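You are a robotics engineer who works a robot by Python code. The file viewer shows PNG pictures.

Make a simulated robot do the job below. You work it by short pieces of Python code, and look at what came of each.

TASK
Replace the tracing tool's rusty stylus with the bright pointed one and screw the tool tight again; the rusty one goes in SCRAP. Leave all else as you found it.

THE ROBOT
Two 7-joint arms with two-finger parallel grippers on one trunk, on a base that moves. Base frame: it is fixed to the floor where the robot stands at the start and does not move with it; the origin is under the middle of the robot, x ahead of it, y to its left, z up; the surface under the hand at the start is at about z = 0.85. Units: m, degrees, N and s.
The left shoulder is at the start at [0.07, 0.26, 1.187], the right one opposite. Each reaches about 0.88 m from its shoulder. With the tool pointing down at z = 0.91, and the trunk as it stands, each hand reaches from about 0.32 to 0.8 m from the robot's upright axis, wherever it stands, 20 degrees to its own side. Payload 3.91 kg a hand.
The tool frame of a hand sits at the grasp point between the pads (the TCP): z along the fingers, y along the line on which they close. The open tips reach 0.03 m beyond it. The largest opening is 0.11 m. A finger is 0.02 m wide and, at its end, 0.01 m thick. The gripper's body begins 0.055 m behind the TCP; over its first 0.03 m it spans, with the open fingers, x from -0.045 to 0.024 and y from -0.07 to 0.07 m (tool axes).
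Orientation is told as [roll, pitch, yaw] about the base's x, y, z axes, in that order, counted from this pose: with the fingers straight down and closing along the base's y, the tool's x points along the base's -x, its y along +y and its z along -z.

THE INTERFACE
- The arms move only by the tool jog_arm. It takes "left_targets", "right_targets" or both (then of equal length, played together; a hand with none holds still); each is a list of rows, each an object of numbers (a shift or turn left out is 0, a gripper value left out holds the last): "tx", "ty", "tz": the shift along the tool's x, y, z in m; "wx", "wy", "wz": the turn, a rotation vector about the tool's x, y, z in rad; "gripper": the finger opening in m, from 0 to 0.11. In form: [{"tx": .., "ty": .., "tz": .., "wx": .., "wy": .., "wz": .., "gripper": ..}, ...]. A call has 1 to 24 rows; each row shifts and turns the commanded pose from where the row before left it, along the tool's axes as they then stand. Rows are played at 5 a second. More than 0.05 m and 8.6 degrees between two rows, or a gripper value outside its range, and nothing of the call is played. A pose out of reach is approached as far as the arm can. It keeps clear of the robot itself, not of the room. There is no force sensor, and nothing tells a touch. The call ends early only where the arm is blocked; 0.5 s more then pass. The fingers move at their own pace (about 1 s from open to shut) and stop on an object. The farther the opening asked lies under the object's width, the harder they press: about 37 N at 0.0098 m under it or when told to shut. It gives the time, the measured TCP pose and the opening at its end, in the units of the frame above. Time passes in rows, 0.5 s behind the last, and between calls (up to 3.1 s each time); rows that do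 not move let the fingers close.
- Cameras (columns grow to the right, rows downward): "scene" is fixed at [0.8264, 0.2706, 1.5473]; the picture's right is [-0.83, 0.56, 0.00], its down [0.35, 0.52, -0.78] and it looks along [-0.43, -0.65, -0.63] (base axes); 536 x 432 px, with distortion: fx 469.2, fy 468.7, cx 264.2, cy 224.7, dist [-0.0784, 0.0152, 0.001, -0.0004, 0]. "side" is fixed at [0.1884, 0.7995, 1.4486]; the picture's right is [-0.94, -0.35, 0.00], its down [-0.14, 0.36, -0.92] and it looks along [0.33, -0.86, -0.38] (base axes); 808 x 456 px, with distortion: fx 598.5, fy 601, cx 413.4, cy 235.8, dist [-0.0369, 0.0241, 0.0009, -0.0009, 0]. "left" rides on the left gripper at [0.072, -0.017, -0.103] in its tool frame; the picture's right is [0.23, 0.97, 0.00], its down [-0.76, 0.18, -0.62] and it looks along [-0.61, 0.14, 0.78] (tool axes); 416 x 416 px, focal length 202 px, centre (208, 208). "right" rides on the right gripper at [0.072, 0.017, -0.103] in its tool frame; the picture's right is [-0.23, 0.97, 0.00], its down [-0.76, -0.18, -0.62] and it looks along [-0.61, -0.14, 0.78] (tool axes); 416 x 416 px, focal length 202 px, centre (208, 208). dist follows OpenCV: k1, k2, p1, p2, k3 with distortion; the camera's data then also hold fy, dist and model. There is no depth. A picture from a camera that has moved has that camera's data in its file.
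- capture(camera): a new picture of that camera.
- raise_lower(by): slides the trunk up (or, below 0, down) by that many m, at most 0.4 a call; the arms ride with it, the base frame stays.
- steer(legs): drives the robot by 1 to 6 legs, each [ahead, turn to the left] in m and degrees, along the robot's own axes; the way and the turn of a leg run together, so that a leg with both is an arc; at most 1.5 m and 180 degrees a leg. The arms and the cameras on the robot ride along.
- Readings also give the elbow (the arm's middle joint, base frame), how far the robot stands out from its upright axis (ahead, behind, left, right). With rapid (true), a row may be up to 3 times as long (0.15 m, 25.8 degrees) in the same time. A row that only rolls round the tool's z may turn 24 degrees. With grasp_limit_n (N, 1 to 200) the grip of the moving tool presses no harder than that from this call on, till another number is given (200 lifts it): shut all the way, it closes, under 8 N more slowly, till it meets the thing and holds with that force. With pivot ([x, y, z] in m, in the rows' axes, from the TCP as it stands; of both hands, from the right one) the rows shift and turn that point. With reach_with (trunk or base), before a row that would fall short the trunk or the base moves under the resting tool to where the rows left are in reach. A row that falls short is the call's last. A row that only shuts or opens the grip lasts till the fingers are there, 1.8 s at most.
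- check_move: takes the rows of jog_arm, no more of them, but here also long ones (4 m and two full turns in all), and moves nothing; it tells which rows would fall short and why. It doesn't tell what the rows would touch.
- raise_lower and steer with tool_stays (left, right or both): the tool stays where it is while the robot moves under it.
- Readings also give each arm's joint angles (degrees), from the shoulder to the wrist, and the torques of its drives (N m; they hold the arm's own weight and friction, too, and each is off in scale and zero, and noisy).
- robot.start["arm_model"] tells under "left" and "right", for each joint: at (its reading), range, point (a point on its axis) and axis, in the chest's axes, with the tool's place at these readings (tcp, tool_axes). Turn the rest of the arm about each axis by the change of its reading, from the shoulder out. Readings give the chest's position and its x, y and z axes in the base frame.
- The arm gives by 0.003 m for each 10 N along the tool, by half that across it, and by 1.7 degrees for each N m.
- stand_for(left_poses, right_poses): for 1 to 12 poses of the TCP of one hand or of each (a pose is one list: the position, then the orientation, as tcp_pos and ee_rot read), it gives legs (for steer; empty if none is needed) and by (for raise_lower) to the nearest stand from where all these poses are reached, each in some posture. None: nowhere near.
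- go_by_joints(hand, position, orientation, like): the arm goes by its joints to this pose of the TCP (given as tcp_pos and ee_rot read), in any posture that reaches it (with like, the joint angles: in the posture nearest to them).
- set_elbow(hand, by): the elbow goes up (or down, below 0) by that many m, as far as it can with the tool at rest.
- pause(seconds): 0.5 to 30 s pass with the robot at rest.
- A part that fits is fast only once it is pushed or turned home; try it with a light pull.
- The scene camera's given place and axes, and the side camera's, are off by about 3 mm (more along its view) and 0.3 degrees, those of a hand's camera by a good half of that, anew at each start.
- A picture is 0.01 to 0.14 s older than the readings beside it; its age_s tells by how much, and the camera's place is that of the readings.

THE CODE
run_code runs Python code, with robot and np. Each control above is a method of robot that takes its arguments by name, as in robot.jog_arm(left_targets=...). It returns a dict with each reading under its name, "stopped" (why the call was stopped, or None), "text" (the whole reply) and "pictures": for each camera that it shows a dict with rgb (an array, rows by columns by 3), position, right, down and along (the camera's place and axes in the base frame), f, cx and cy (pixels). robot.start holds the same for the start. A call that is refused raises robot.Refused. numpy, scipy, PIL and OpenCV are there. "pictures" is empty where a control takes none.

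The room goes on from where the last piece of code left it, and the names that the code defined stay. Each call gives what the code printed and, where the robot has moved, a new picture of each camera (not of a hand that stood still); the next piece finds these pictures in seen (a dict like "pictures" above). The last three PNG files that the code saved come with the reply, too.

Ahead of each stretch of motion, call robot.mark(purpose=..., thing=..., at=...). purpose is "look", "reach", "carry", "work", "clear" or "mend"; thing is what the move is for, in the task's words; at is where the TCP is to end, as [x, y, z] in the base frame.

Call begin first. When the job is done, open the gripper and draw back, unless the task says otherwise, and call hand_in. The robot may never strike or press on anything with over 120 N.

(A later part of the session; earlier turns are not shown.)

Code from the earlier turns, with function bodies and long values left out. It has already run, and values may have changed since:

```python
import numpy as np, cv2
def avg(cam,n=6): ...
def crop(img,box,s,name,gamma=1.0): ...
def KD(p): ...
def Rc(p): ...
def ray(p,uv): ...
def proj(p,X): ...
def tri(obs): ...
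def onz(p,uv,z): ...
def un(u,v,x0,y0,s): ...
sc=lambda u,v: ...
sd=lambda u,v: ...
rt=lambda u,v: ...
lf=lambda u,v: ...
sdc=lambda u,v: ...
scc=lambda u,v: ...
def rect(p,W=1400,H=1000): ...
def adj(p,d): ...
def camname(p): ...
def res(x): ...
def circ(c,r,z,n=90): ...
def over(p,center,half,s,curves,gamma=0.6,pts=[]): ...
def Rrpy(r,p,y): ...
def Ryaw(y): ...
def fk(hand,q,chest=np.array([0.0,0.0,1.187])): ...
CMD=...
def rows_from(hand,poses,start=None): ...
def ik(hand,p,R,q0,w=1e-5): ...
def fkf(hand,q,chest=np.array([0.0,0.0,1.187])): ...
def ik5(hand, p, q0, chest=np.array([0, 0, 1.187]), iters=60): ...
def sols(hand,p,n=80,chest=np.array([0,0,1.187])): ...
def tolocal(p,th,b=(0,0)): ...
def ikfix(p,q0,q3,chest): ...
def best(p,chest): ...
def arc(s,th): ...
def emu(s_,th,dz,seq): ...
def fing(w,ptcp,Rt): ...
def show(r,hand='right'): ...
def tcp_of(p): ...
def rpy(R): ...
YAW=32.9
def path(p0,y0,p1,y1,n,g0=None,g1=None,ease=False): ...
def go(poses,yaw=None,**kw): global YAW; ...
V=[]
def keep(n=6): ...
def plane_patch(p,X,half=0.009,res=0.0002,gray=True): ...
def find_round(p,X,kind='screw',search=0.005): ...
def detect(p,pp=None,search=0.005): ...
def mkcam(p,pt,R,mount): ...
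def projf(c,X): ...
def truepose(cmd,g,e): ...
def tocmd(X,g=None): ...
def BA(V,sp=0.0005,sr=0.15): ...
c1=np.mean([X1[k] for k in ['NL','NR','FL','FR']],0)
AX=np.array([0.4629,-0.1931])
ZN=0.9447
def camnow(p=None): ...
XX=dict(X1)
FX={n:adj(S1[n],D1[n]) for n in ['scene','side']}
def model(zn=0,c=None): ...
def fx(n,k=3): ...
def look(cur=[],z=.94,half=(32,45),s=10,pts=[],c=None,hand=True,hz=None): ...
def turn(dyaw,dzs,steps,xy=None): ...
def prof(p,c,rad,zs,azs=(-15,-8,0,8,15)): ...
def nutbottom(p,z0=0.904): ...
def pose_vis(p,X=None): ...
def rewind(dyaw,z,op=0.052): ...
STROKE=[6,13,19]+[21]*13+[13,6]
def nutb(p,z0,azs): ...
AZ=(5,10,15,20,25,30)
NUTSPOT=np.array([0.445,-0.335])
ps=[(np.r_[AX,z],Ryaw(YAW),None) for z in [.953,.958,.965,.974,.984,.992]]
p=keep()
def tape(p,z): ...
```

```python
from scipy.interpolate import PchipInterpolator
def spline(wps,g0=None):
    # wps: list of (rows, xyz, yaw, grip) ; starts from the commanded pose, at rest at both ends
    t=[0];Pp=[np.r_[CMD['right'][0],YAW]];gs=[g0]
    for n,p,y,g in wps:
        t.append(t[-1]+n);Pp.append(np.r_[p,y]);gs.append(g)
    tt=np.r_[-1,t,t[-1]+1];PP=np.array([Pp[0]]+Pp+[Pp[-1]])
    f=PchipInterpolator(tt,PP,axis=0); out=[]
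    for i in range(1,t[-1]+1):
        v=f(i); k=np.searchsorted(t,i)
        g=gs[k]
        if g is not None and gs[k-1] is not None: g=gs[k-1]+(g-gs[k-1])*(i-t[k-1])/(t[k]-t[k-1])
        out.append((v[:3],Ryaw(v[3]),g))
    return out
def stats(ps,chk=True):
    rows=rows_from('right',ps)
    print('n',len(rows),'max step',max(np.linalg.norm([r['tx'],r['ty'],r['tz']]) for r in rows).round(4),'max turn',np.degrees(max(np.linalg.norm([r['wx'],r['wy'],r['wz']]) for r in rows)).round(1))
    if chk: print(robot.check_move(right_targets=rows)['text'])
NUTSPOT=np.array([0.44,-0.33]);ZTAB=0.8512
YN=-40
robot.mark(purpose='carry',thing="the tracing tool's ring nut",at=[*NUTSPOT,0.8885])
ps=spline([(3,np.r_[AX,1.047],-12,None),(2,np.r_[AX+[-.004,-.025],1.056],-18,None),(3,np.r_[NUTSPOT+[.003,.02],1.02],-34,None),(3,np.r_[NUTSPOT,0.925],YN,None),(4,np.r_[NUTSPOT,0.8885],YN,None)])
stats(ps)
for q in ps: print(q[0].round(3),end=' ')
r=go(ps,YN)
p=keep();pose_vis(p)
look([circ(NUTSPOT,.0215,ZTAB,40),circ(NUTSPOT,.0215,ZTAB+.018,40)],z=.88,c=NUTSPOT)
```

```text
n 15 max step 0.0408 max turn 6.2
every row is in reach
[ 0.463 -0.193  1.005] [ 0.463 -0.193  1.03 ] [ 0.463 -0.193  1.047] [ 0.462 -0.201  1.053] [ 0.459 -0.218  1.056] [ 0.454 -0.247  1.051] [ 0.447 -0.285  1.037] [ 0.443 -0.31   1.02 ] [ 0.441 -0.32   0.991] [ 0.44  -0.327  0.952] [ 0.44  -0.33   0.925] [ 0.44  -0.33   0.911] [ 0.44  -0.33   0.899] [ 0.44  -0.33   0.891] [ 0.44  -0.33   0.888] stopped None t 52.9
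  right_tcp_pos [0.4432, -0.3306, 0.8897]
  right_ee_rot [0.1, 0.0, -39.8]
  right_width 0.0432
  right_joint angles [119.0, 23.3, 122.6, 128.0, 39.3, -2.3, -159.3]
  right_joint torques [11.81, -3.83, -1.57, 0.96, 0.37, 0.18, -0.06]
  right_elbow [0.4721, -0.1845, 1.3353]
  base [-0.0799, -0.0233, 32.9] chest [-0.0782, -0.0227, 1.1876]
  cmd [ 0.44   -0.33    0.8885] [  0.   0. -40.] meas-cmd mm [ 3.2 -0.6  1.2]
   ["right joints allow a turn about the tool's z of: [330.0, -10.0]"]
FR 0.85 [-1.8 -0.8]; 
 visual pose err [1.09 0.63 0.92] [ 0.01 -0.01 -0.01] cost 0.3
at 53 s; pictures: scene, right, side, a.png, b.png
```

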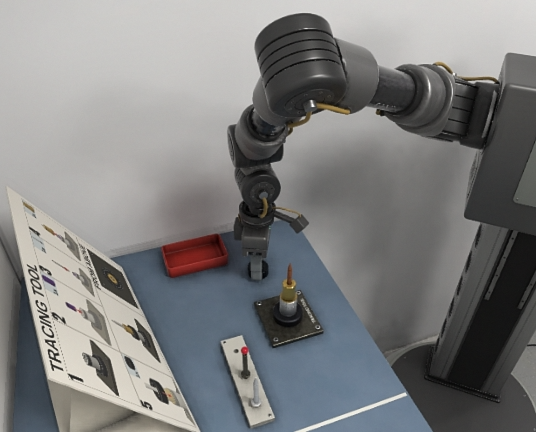

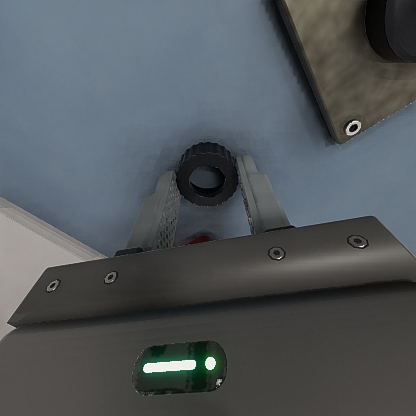

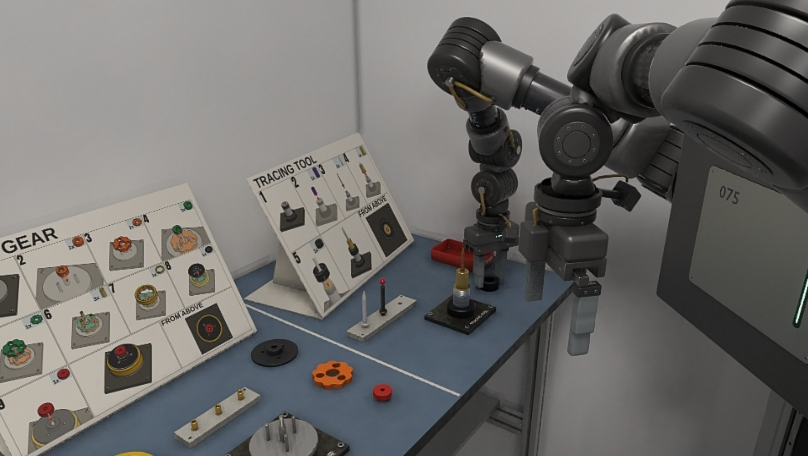

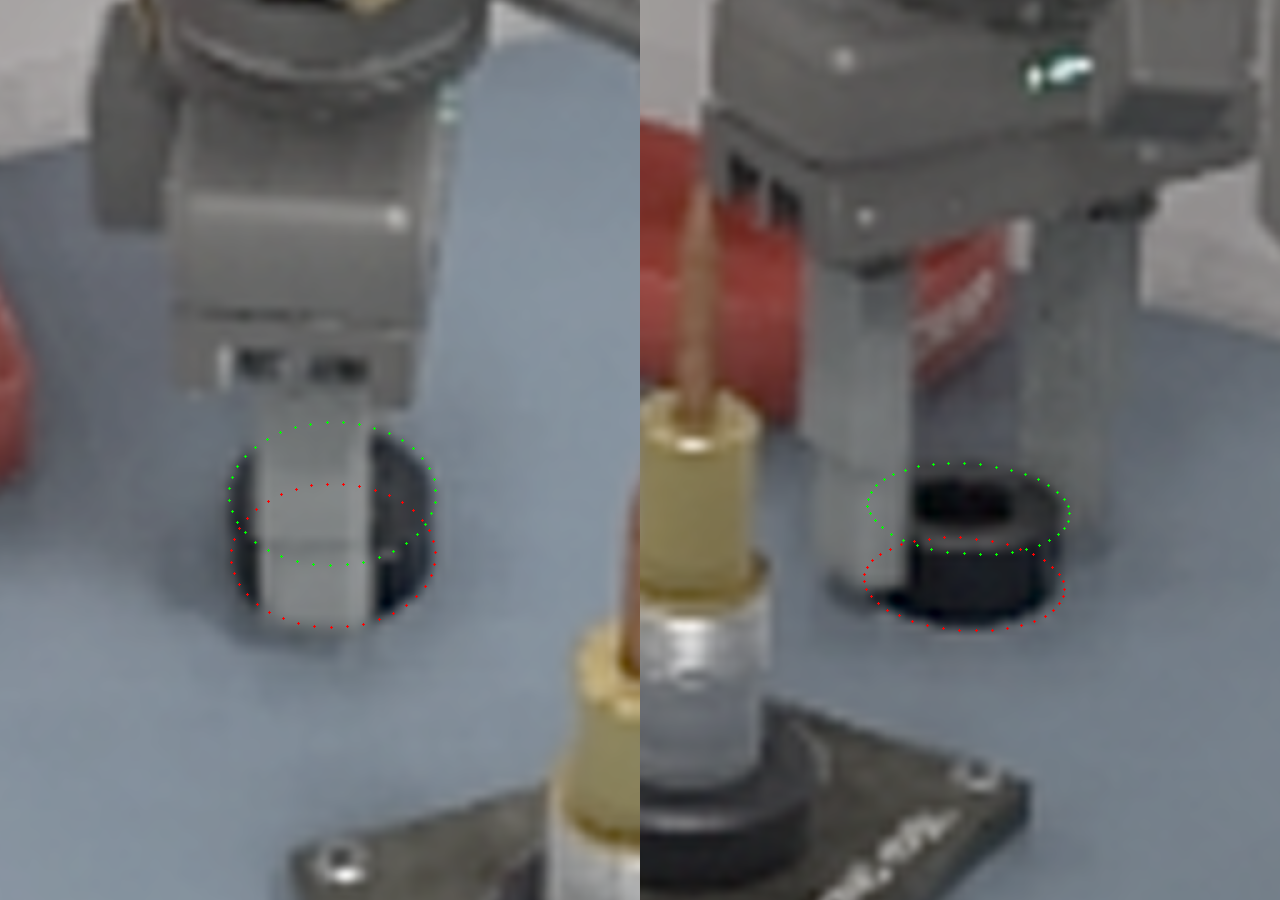

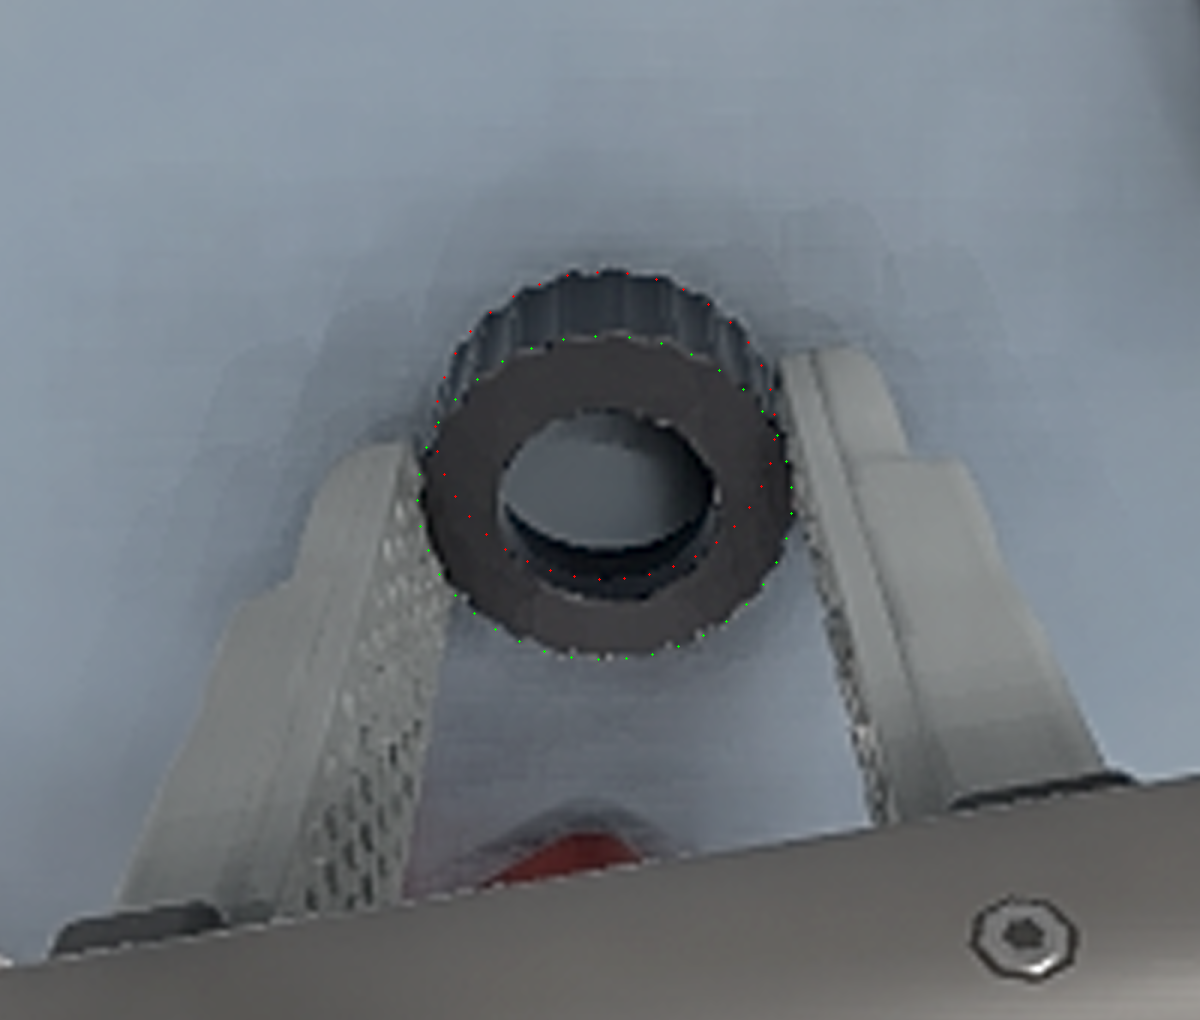

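```python
VNT=V[-1]
robot.mark(purpose='clear',thing="the tracing tool's ring nut",at=[*NUTSPOT,0.93])
ps=[(CMD['right'][0].copy(),CMD['right'][1],0.056)]
YW=-104
sp=spline([(3,np.r_[NUTSPOT,0.93],YN-8,None),(4,np.r_[NUTSPOT+[.005,.03],0.99],-76,None),(4,np.r_[AX+[-.011,-.045],1.0],YW,None),(4,np.r_[AX,0.985],YW,None)])
stats(ps+sp)
r=go(ps+sp[:3],YN-8)
robot.mark(purpose='reach',thing="the tracing tool's brass sleeve",at=[*AX,0.96])
r=go([(a,b,0.05) for a,b,_ in sp[3:]],YW)
p=keep();pose_vis(p)
def sleeve(c,zb): return [circ(c,.012,zb+.0325,30),circ(c,.015,zb+.002,40)]
look(sleeve(c1,.916),pts=[XX[k] for k in ['NL','NR','FL','FR','tip']])
```

```text
n 16 max step 0.0198 max turn 9.2
every row is in reach
stopped None t 54.7
  right_tcp_pos [0.4412, -0.3312, 0.9263]
  right_ee_rot [0.2, 0.0, -48.0]
  right_width 0.0559
  right_joint angles [125.2, 20.7, 118.1, 130.5, 38.8, 2.4, -152.7]
  right_joint torques [13.7, -5.4, -3.59, -0.67, 0.16, -0.18, -0.1]
  right_elbow [0.4493, -0.1791, 1.3745]
  base [-0.0799, -0.0233, 32.9] chest [-0.0775, -0.0225, 1.1873]
  cmd [ 0.44 -0.33  0.93] [  0.   0. -48.] meas-cmd mm [ 1.2 -1.2 -3.7]
   ["right joints allow a turn about the tool's z of: [320.0, -20.0]"]
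Traceback (most recent call last):
  File "code31", line 10, in <module>
    r=go([(a,b,0.05) for a,b,_ in sp[3:]],YW)
  File "code17", line 6, in go
    r=robot.jog_arm(right_targets=rows,**kw)
Refused: row 6 steps farther than a row can; nothing moved
at 55 s; pictures: scene, right, side
```

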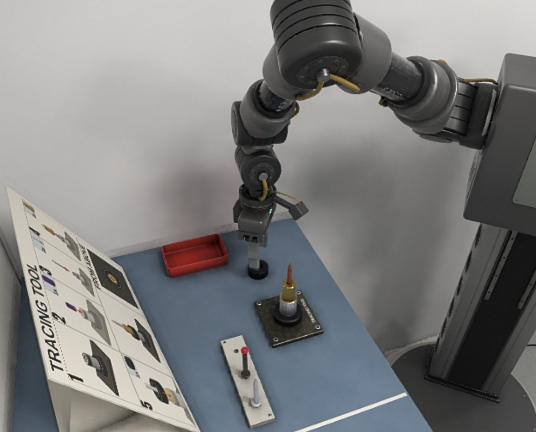

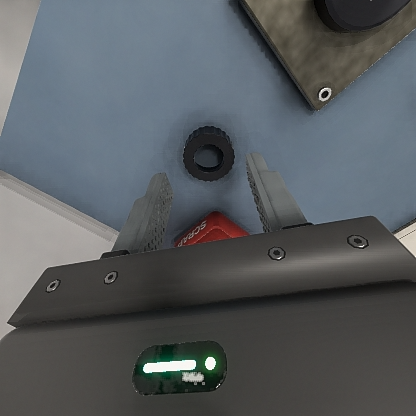

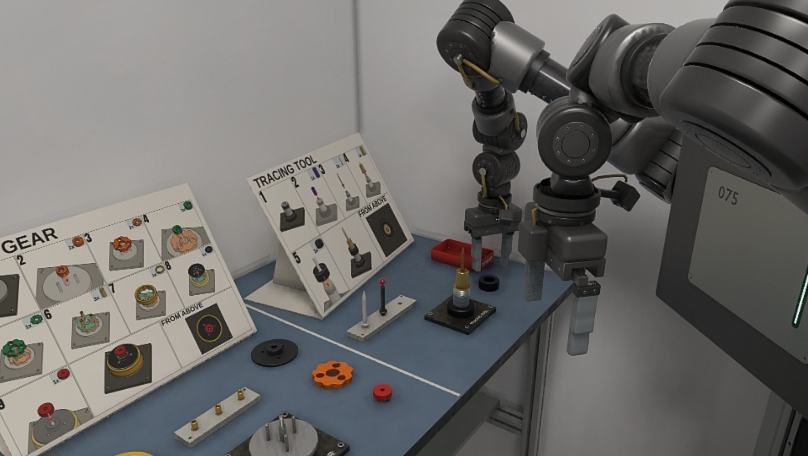

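```python
p=keep();pose_vis(p);VNUT=p
def spline(wps,g0=None):
    t=[0];Pp=[CMD['right'][0]];gs=[g0];ys=[YAW]
    for n,p,y,g in wps:
        t.append(t[-1]+n);Pp.append(np.array(p,float));gs.append(g);ys.append(y)
    tt=np.r_[-1,t,t[-1]+1];PP=np.array([Pp[0]]+Pp+[Pp[-1]])
    f=PchipInterpolator(tt,PP,axis=0); out=[]
    for i in range(1,t[-1]+1):
        k=np.searchsorted(t,i); g=gs[k]
        if g is not None and gs[k-1] is not None: g=gs[k-1]+(g-gs[k-1])*(i-t[k-1])/(t[k]-t[k-1])
        out.append((f(i),Ryaw(np.interp(i,t,ys)),g))
    return out
sp=spline([(4,np.r_[NUTSPOT+[.005,.03],0.99],-80,0.05),(3,np.r_[AX+[-.011,-.045],1.0],YW,0.05),(4,np.r_[AX,0.985],YW,0.05)])
stats(sp)
r=go(sp,YW)
p=keep();pose_vis(p)
def sleeve(c,zb): return [circ(c,.012,zb+.0325,30),circ(c,.015,zb+.002,40)]
look(sleeve(c1,.916),pts=[XX[k] for k in ['NL','NR','FL','FR','tip']])
```

```text
FR 0.85 [1.3 0.2]; 
 visual pose err [-0.98 -0.16 -0.52] [-0.01  0.01  0.01] cost 0.2
n 11 max step 0.0244 max turn 8.0
every row is in reach
stopped None t 57.3
  right_tcp_pos [0.465, -0.1931, 0.9844]
  right_ee_rot [-0.3, -0.1, -104.0]
  right_width 0.0496
  right_joint angles [129.5, -2.9, 125.5, 131.8, 41.1, 11.3, -74.0]
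  right_joint torques [15.49, -1.47, -2.68, -1.73, 0.42, -0.22, -0.03]
  right_elbow [0.3825, -0.0441, 1.4139]
  base [-0.0799, -0.0233, 32.9] chest [-0.0776, -0.0224, 1.1878]
  cmd [ 0.4629 -0.1931  0.985 ] [   0.    0. -104.] meas-cmd mm [ 2.1  0.  -0.6]
   ["right joints allow a turn about the tool's z of: [240.0, -90.0]"]
NL 0.72 [0.5 0.7]; NR 0.85 [0.4 0.4]; FL 0.82 [0.9 0.9]; FR 0.29 [ 3.  -2.2]; hole 0.82 [1.5 1.4]; rackh1 0.87 [1.5 1. ]; 
 visual pose err [-0.92 -0.96 -1.26] [-0.02  0.02 -0.2 ] cost 4.4
at 57 s; pictures: scene, right, side, a.png, b.png
```

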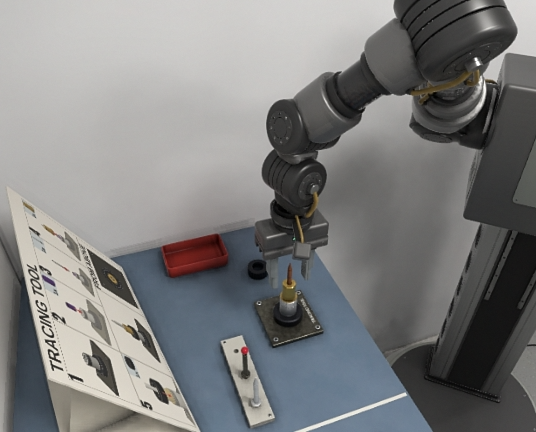

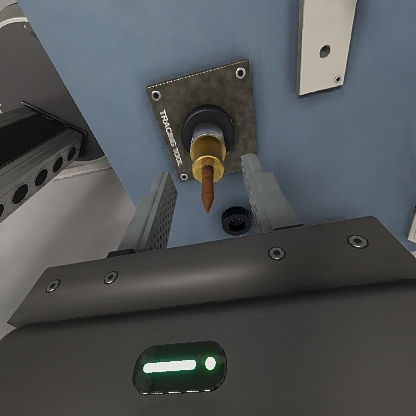

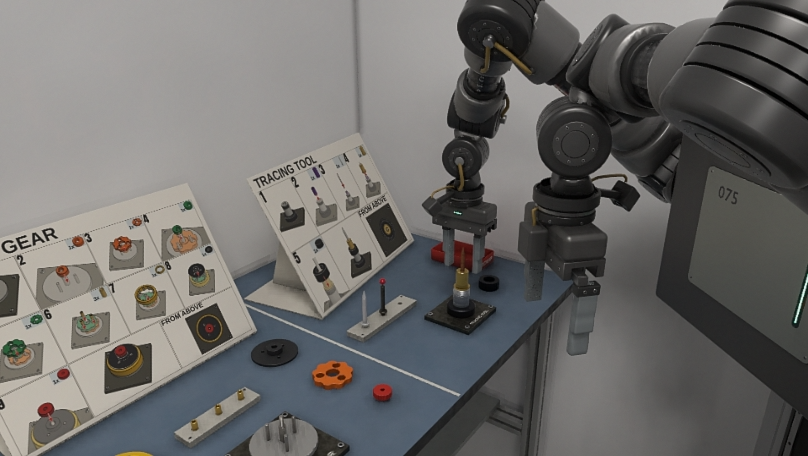

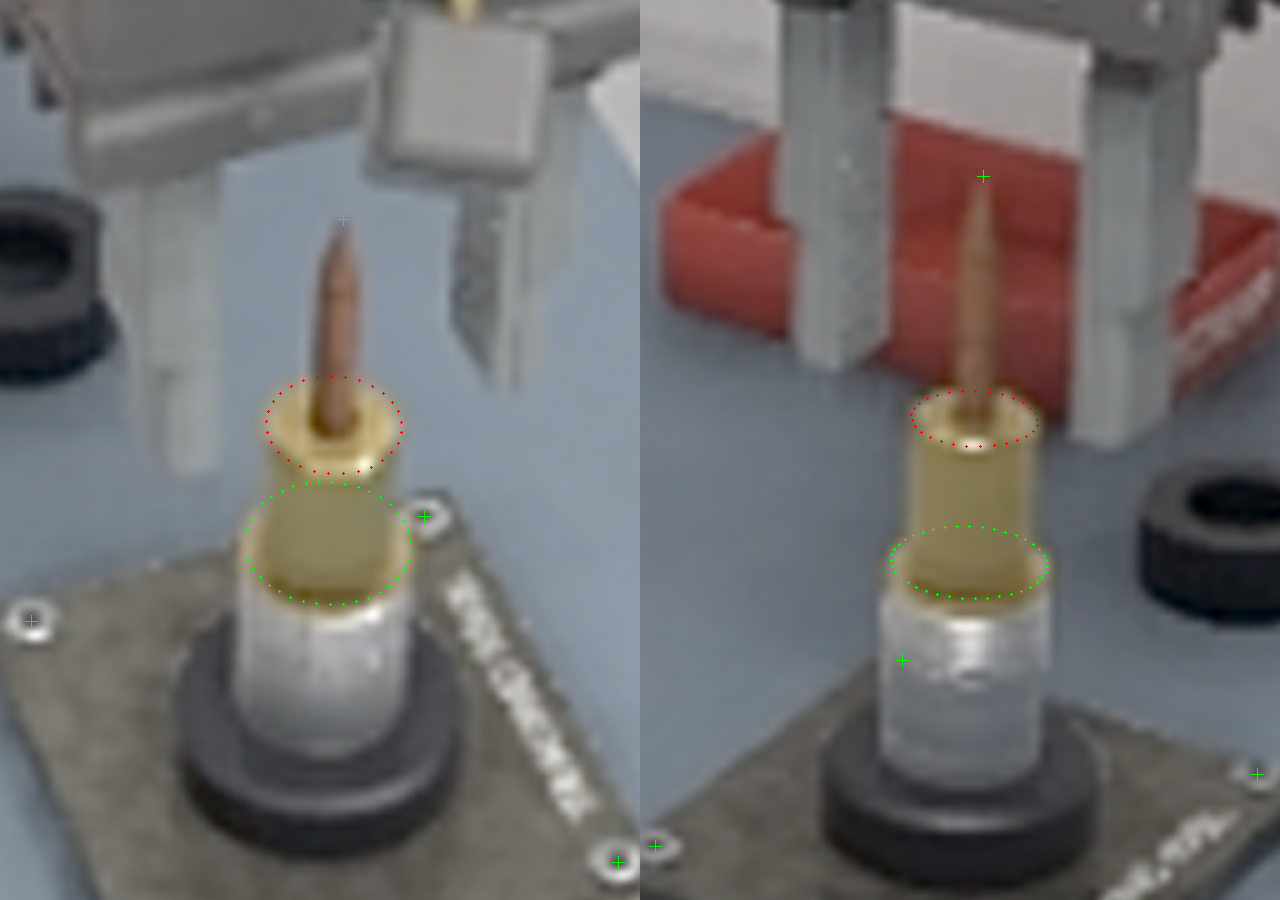

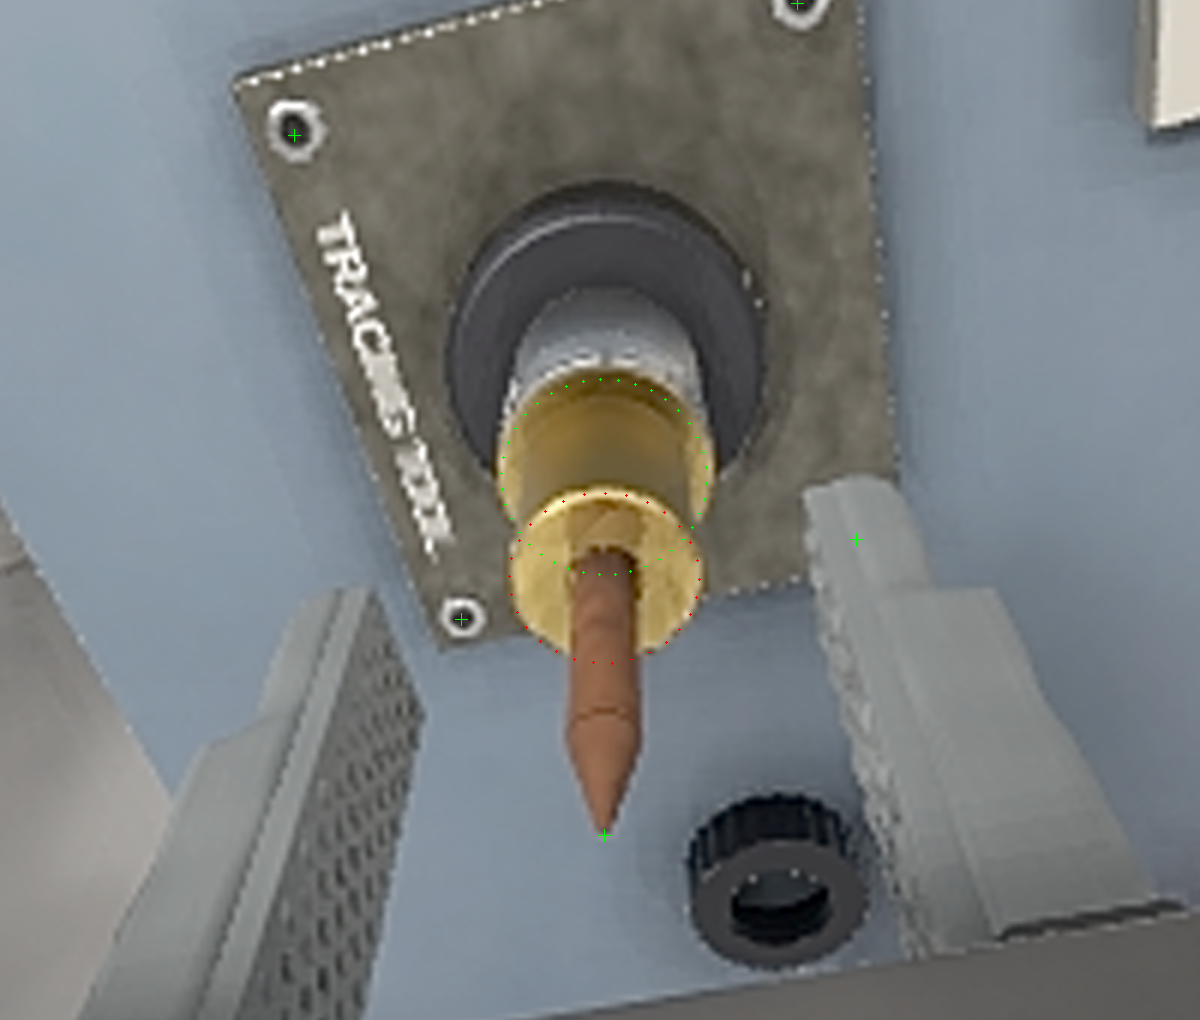

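```python
ZS=0.957
ps=[(np.r_[AX,z],Ryaw(YW),g) for z,g in [(.978,.045),(.968,.04),(.960,.036),(ZS,.034),(ZS,.034)]]+[(np.r_[AX,ZS],Ryaw(YW),0.0)]
r=go(ps)
p=keep();pose_vis(p);VS=p
look(sleeve(c1,.916),pts=[XX[k] for k in ['NL','NR','FL','FR','tip']])
```

```text
stopped None t 59.2
  right_tcp_pos [0.466, -0.1934, 0.9536]
  right_ee_rot [0.0, 0.0, -104.0]
  right_width 0.0235
  right_joint angles [125.2, -1.5, 127.3, 131.2, 41.5, 6.6, -73.5]
  right_joint torques [16.72, -2.03, -3.48, -1.28, 0.19, -0.22, -0.01]
  right_elbow [0.3982, -0.0425, 1.3922]
  base [-0.0799, -0.0233, 32.9] chest [-0.0775, -0.0223, 1.1877]
  cmd [ 0.4629 -0.1931  0.957 ] [   0.    0. -104.] meas-cmd mm [ 3.1 -0.3 -3.4]
   ["right joints allow a turn about the tool's z of: [240.0, -90.0]"]
NL 0.74 [-2.1 -0.4]; NR 0.18 [-3.   2.4]; FL 0.73 [-1.3 -0.4]; FR 0.9 [-1.5 -1.4]; hole 0.79 [-0.7  0.5]; rackh1 0.9 [-0.5  0.1]; 
 visual pose err [ 1.21  0.03 -1.81] [ 0.04 -0.07 -0.32] cost 8.6
at 59 s; pictures: scene, right, side, a.png, b.png
```

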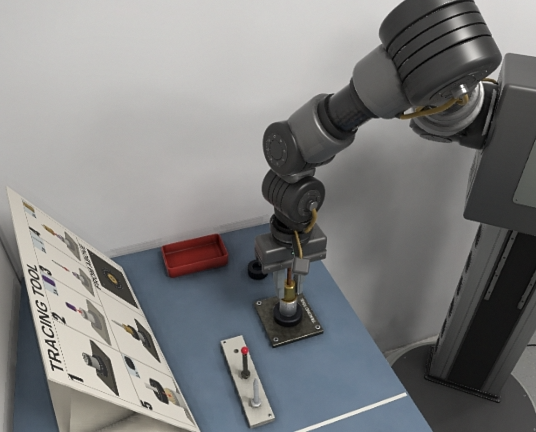

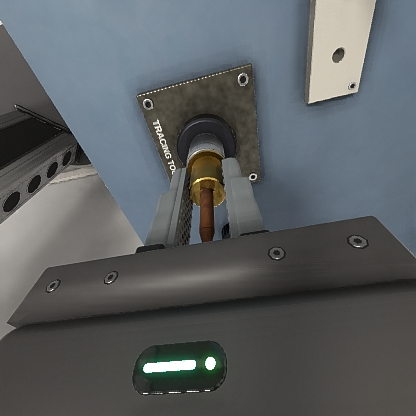

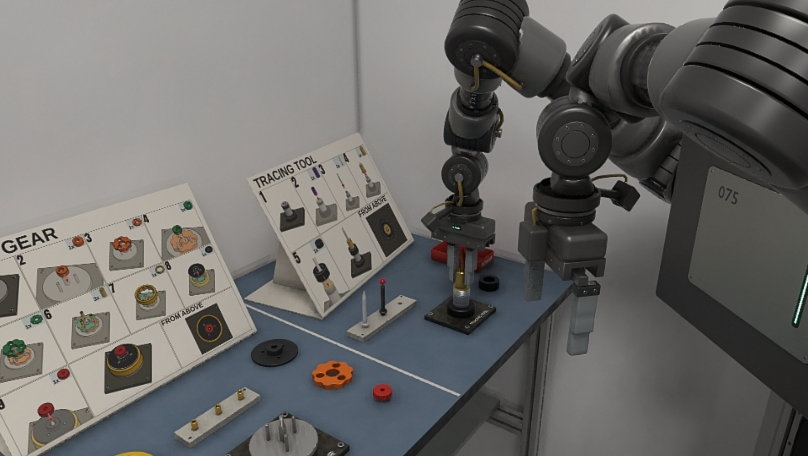

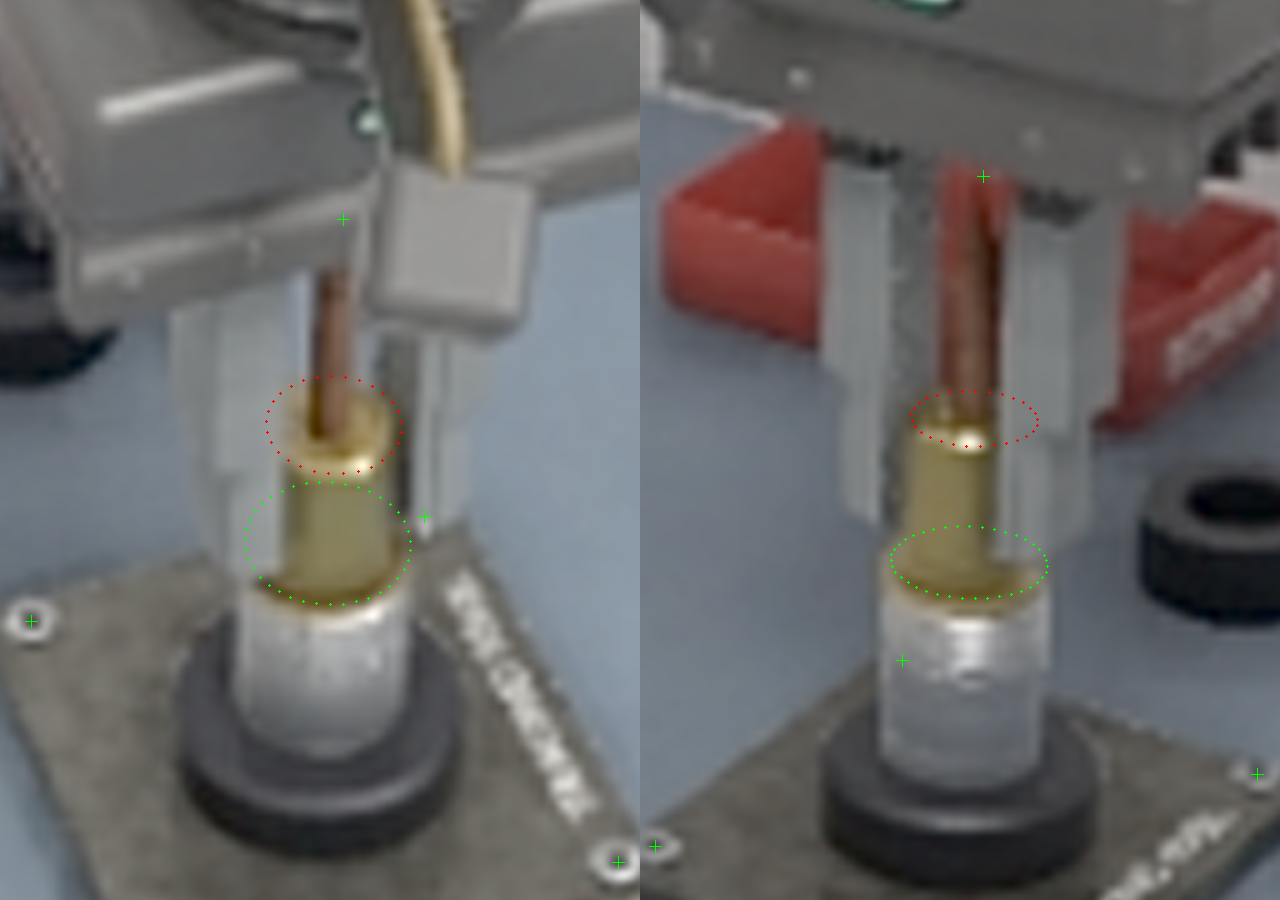

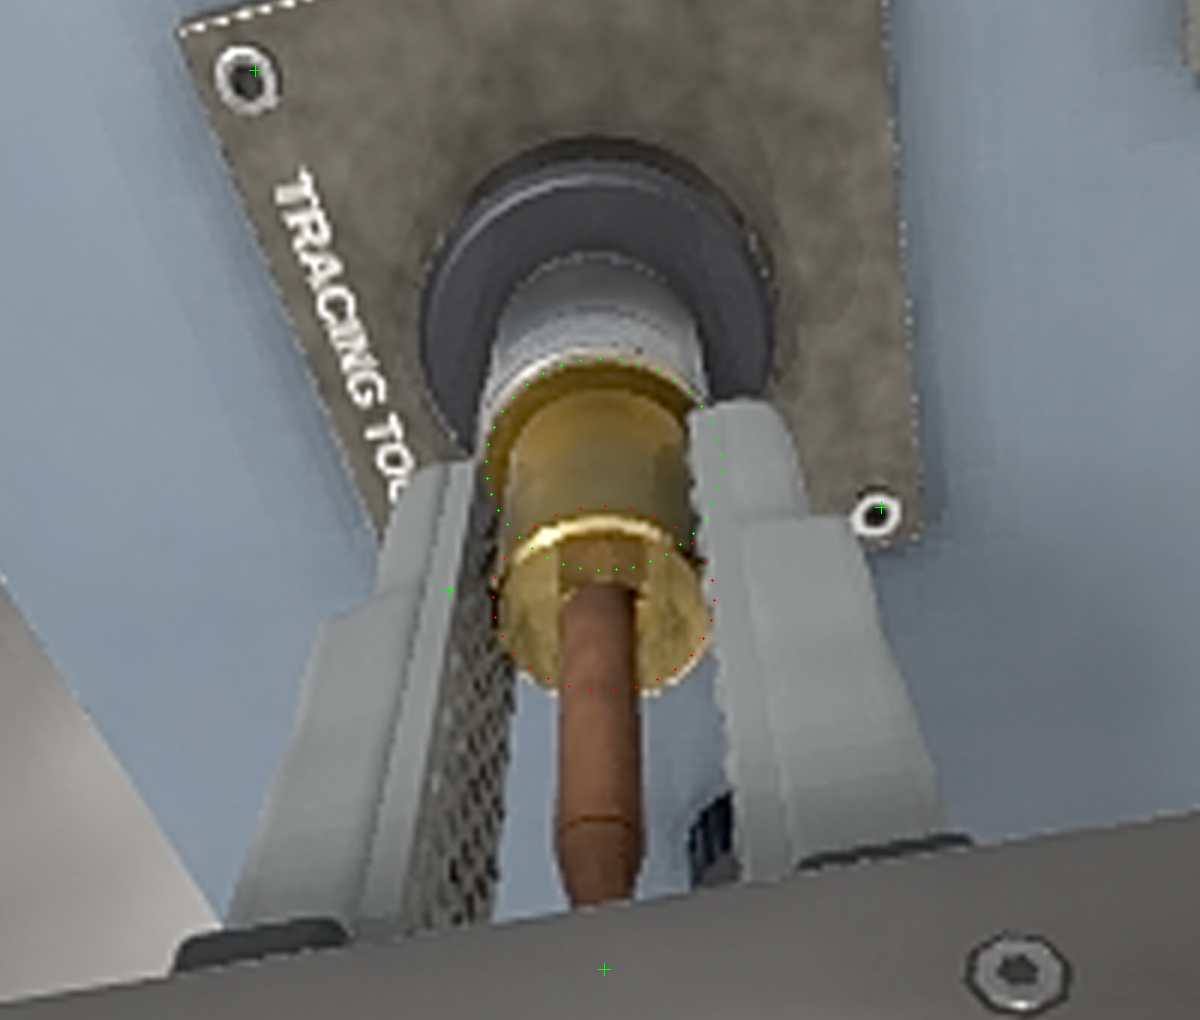

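```python
SLSPOT=np.array([0.535,-0.305])
robot.mark(purpose='carry',thing="the tracing tool's brass sleeve",at=[*SLSPOT,0.893])
ps=[(np.r_[AX+np.array(d)*1e-3,z],Ryaw(YW),None) for d,z in [((-.3,-.4),.959),((-.5,-.8),.963),((-.6,-1.0),.969),((-.6,-1.0),.976),((-.6,-1.0),.982),((-.6,-1.0),.985)]]
r=go(ps)
p=keep();pose_vis(p)
look([],pts=[XX[k] for k in ['NL','NR','FL','FR','tip']])
```

```text
stopped None t 60.7
  right_tcp_pos [0.4638, -0.1931, 0.982]
  right_ee_rot [0.0, 0.0, -104.0]
  right_width 0.0233
  right_joint angles [128.9, -3.1, 125.0, 132.1, 41.9, 10.7, -74.1]
  right_joint torques [16.5, -2.21, -3.73, -1.64, 0.24, -0.08, -0.07]
  right_elbow [0.3818, -0.0423, 1.4122]
  base [-0.0799, -0.0233, 32.9] chest [-0.0775, -0.0223, 1.1878]
  cmd [ 0.4623 -0.1941  0.985 ] [   0.    0. -104.] meas-cmd mm [ 1.5  1.  -3. ]
   ["right joints allow a turn about the tool's z of: [240.0, -90.0]"]
NL 0.78 [-1.1 -0.6]; NR 0.23 [-2.8  2.9]; FL 0.82 [-0.2 -0.5]; FR 0.86 [-0.4 -1.7]; hole 0.81 [0.7 0.1]; rackh1 0.83 [ 0.8 -0.4]; 
 visual pose err [ 0.22  0.22 -2.52] [ 0.02 -0.02 -0.28] cost 6.3
at 61 s; pictures: scene, right, side, a.png, b.png
```

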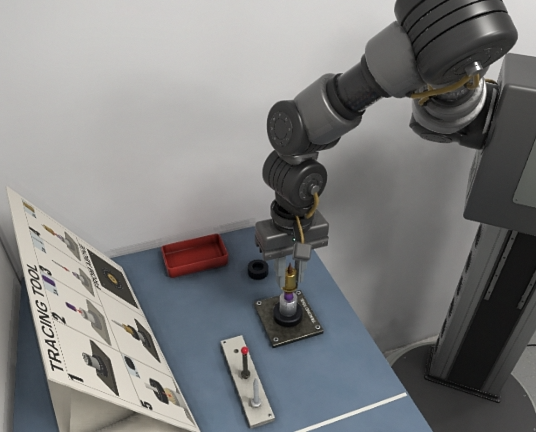

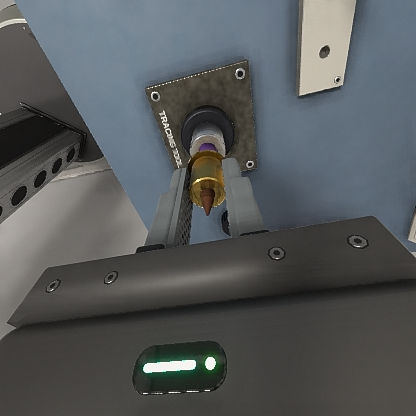

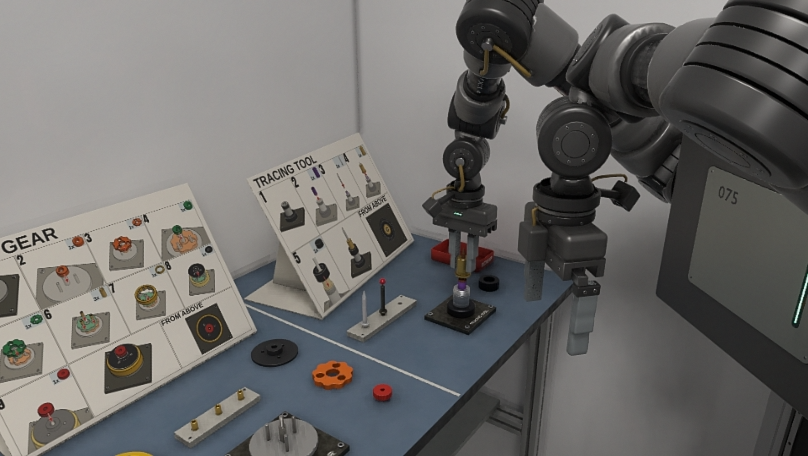

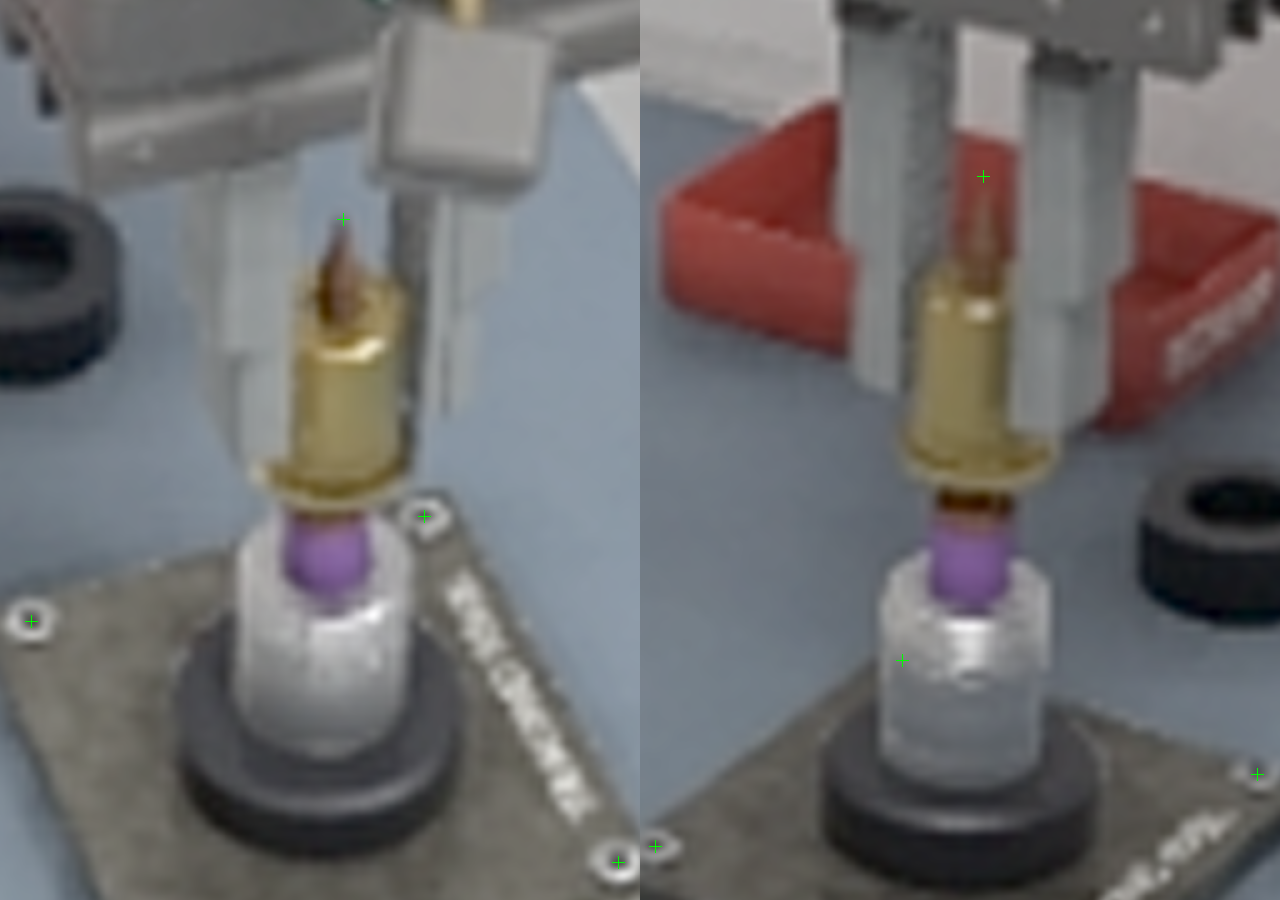

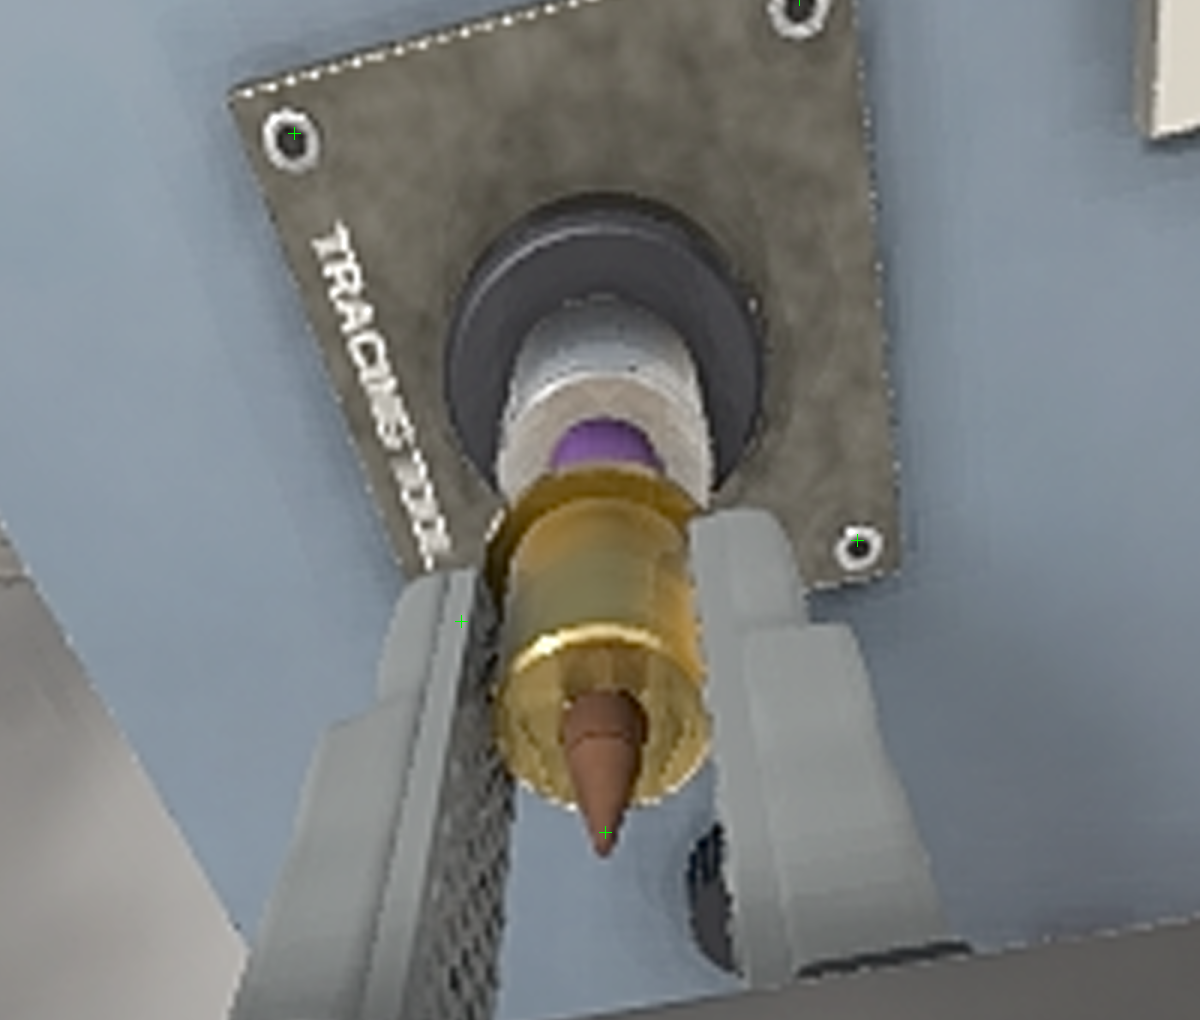

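```python
A2=AX+[-.0006,-.0012]
sp=spline([(5,np.r_[A2,1.052],YW,None),(2,np.r_[A2+[.014,-.022],1.06],YW,None),(3,np.r_[SLSPOT+[-.010,.016],1.02],YW,None),(3,np.r_[SLSPOT,0.93],YW,None),(4,np.r_[SLSPOT,0.8928],YW,None)])
stats(sp)
r=go(sp,YW)
p=keep();pose_vis(p);VST=p
look(sleeve(SLSPOT,ZTAB+.0025),z=.88,c=SLSPOT)
```

```text
n 17 max step 0.039 max turn 0.0
every row is in reach
stopped None t 64.4
  right_tcp_pos [0.5374, -0.3052, 0.893]
  right_ee_rot [0.0, 0.0, -104.1]
  right_width 0.0232
  right_joint angles [117.3, 18.9, 126.3, 111.2, 39.5, 9.8, -79.0]
  right_joint torques [16.02, -3.63, -3.44, -2.06, 0.14, -0.25, -0.04]
  right_elbow [0.4669, -0.152, 1.3307]
  base [-0.0799, -0.0233, 32.9] chest [-0.0777, -0.0221, 1.1864]
  cmd [ 0.535  -0.305   0.8928] [   0.    0. -104.] meas-cmd mm [ 2.4 -0.2  0.2]
   ["right joints allow a turn about the tool's z of: [260.0, -100.0]"]
FR 0.85 [ 0.  -0.7]; 
 visual pose err [-0.06  0.74 -0.02] [ 0.  0. -0.] cost 0.1
at 64 s; pictures: scene, right, side, a.png, b.png
```

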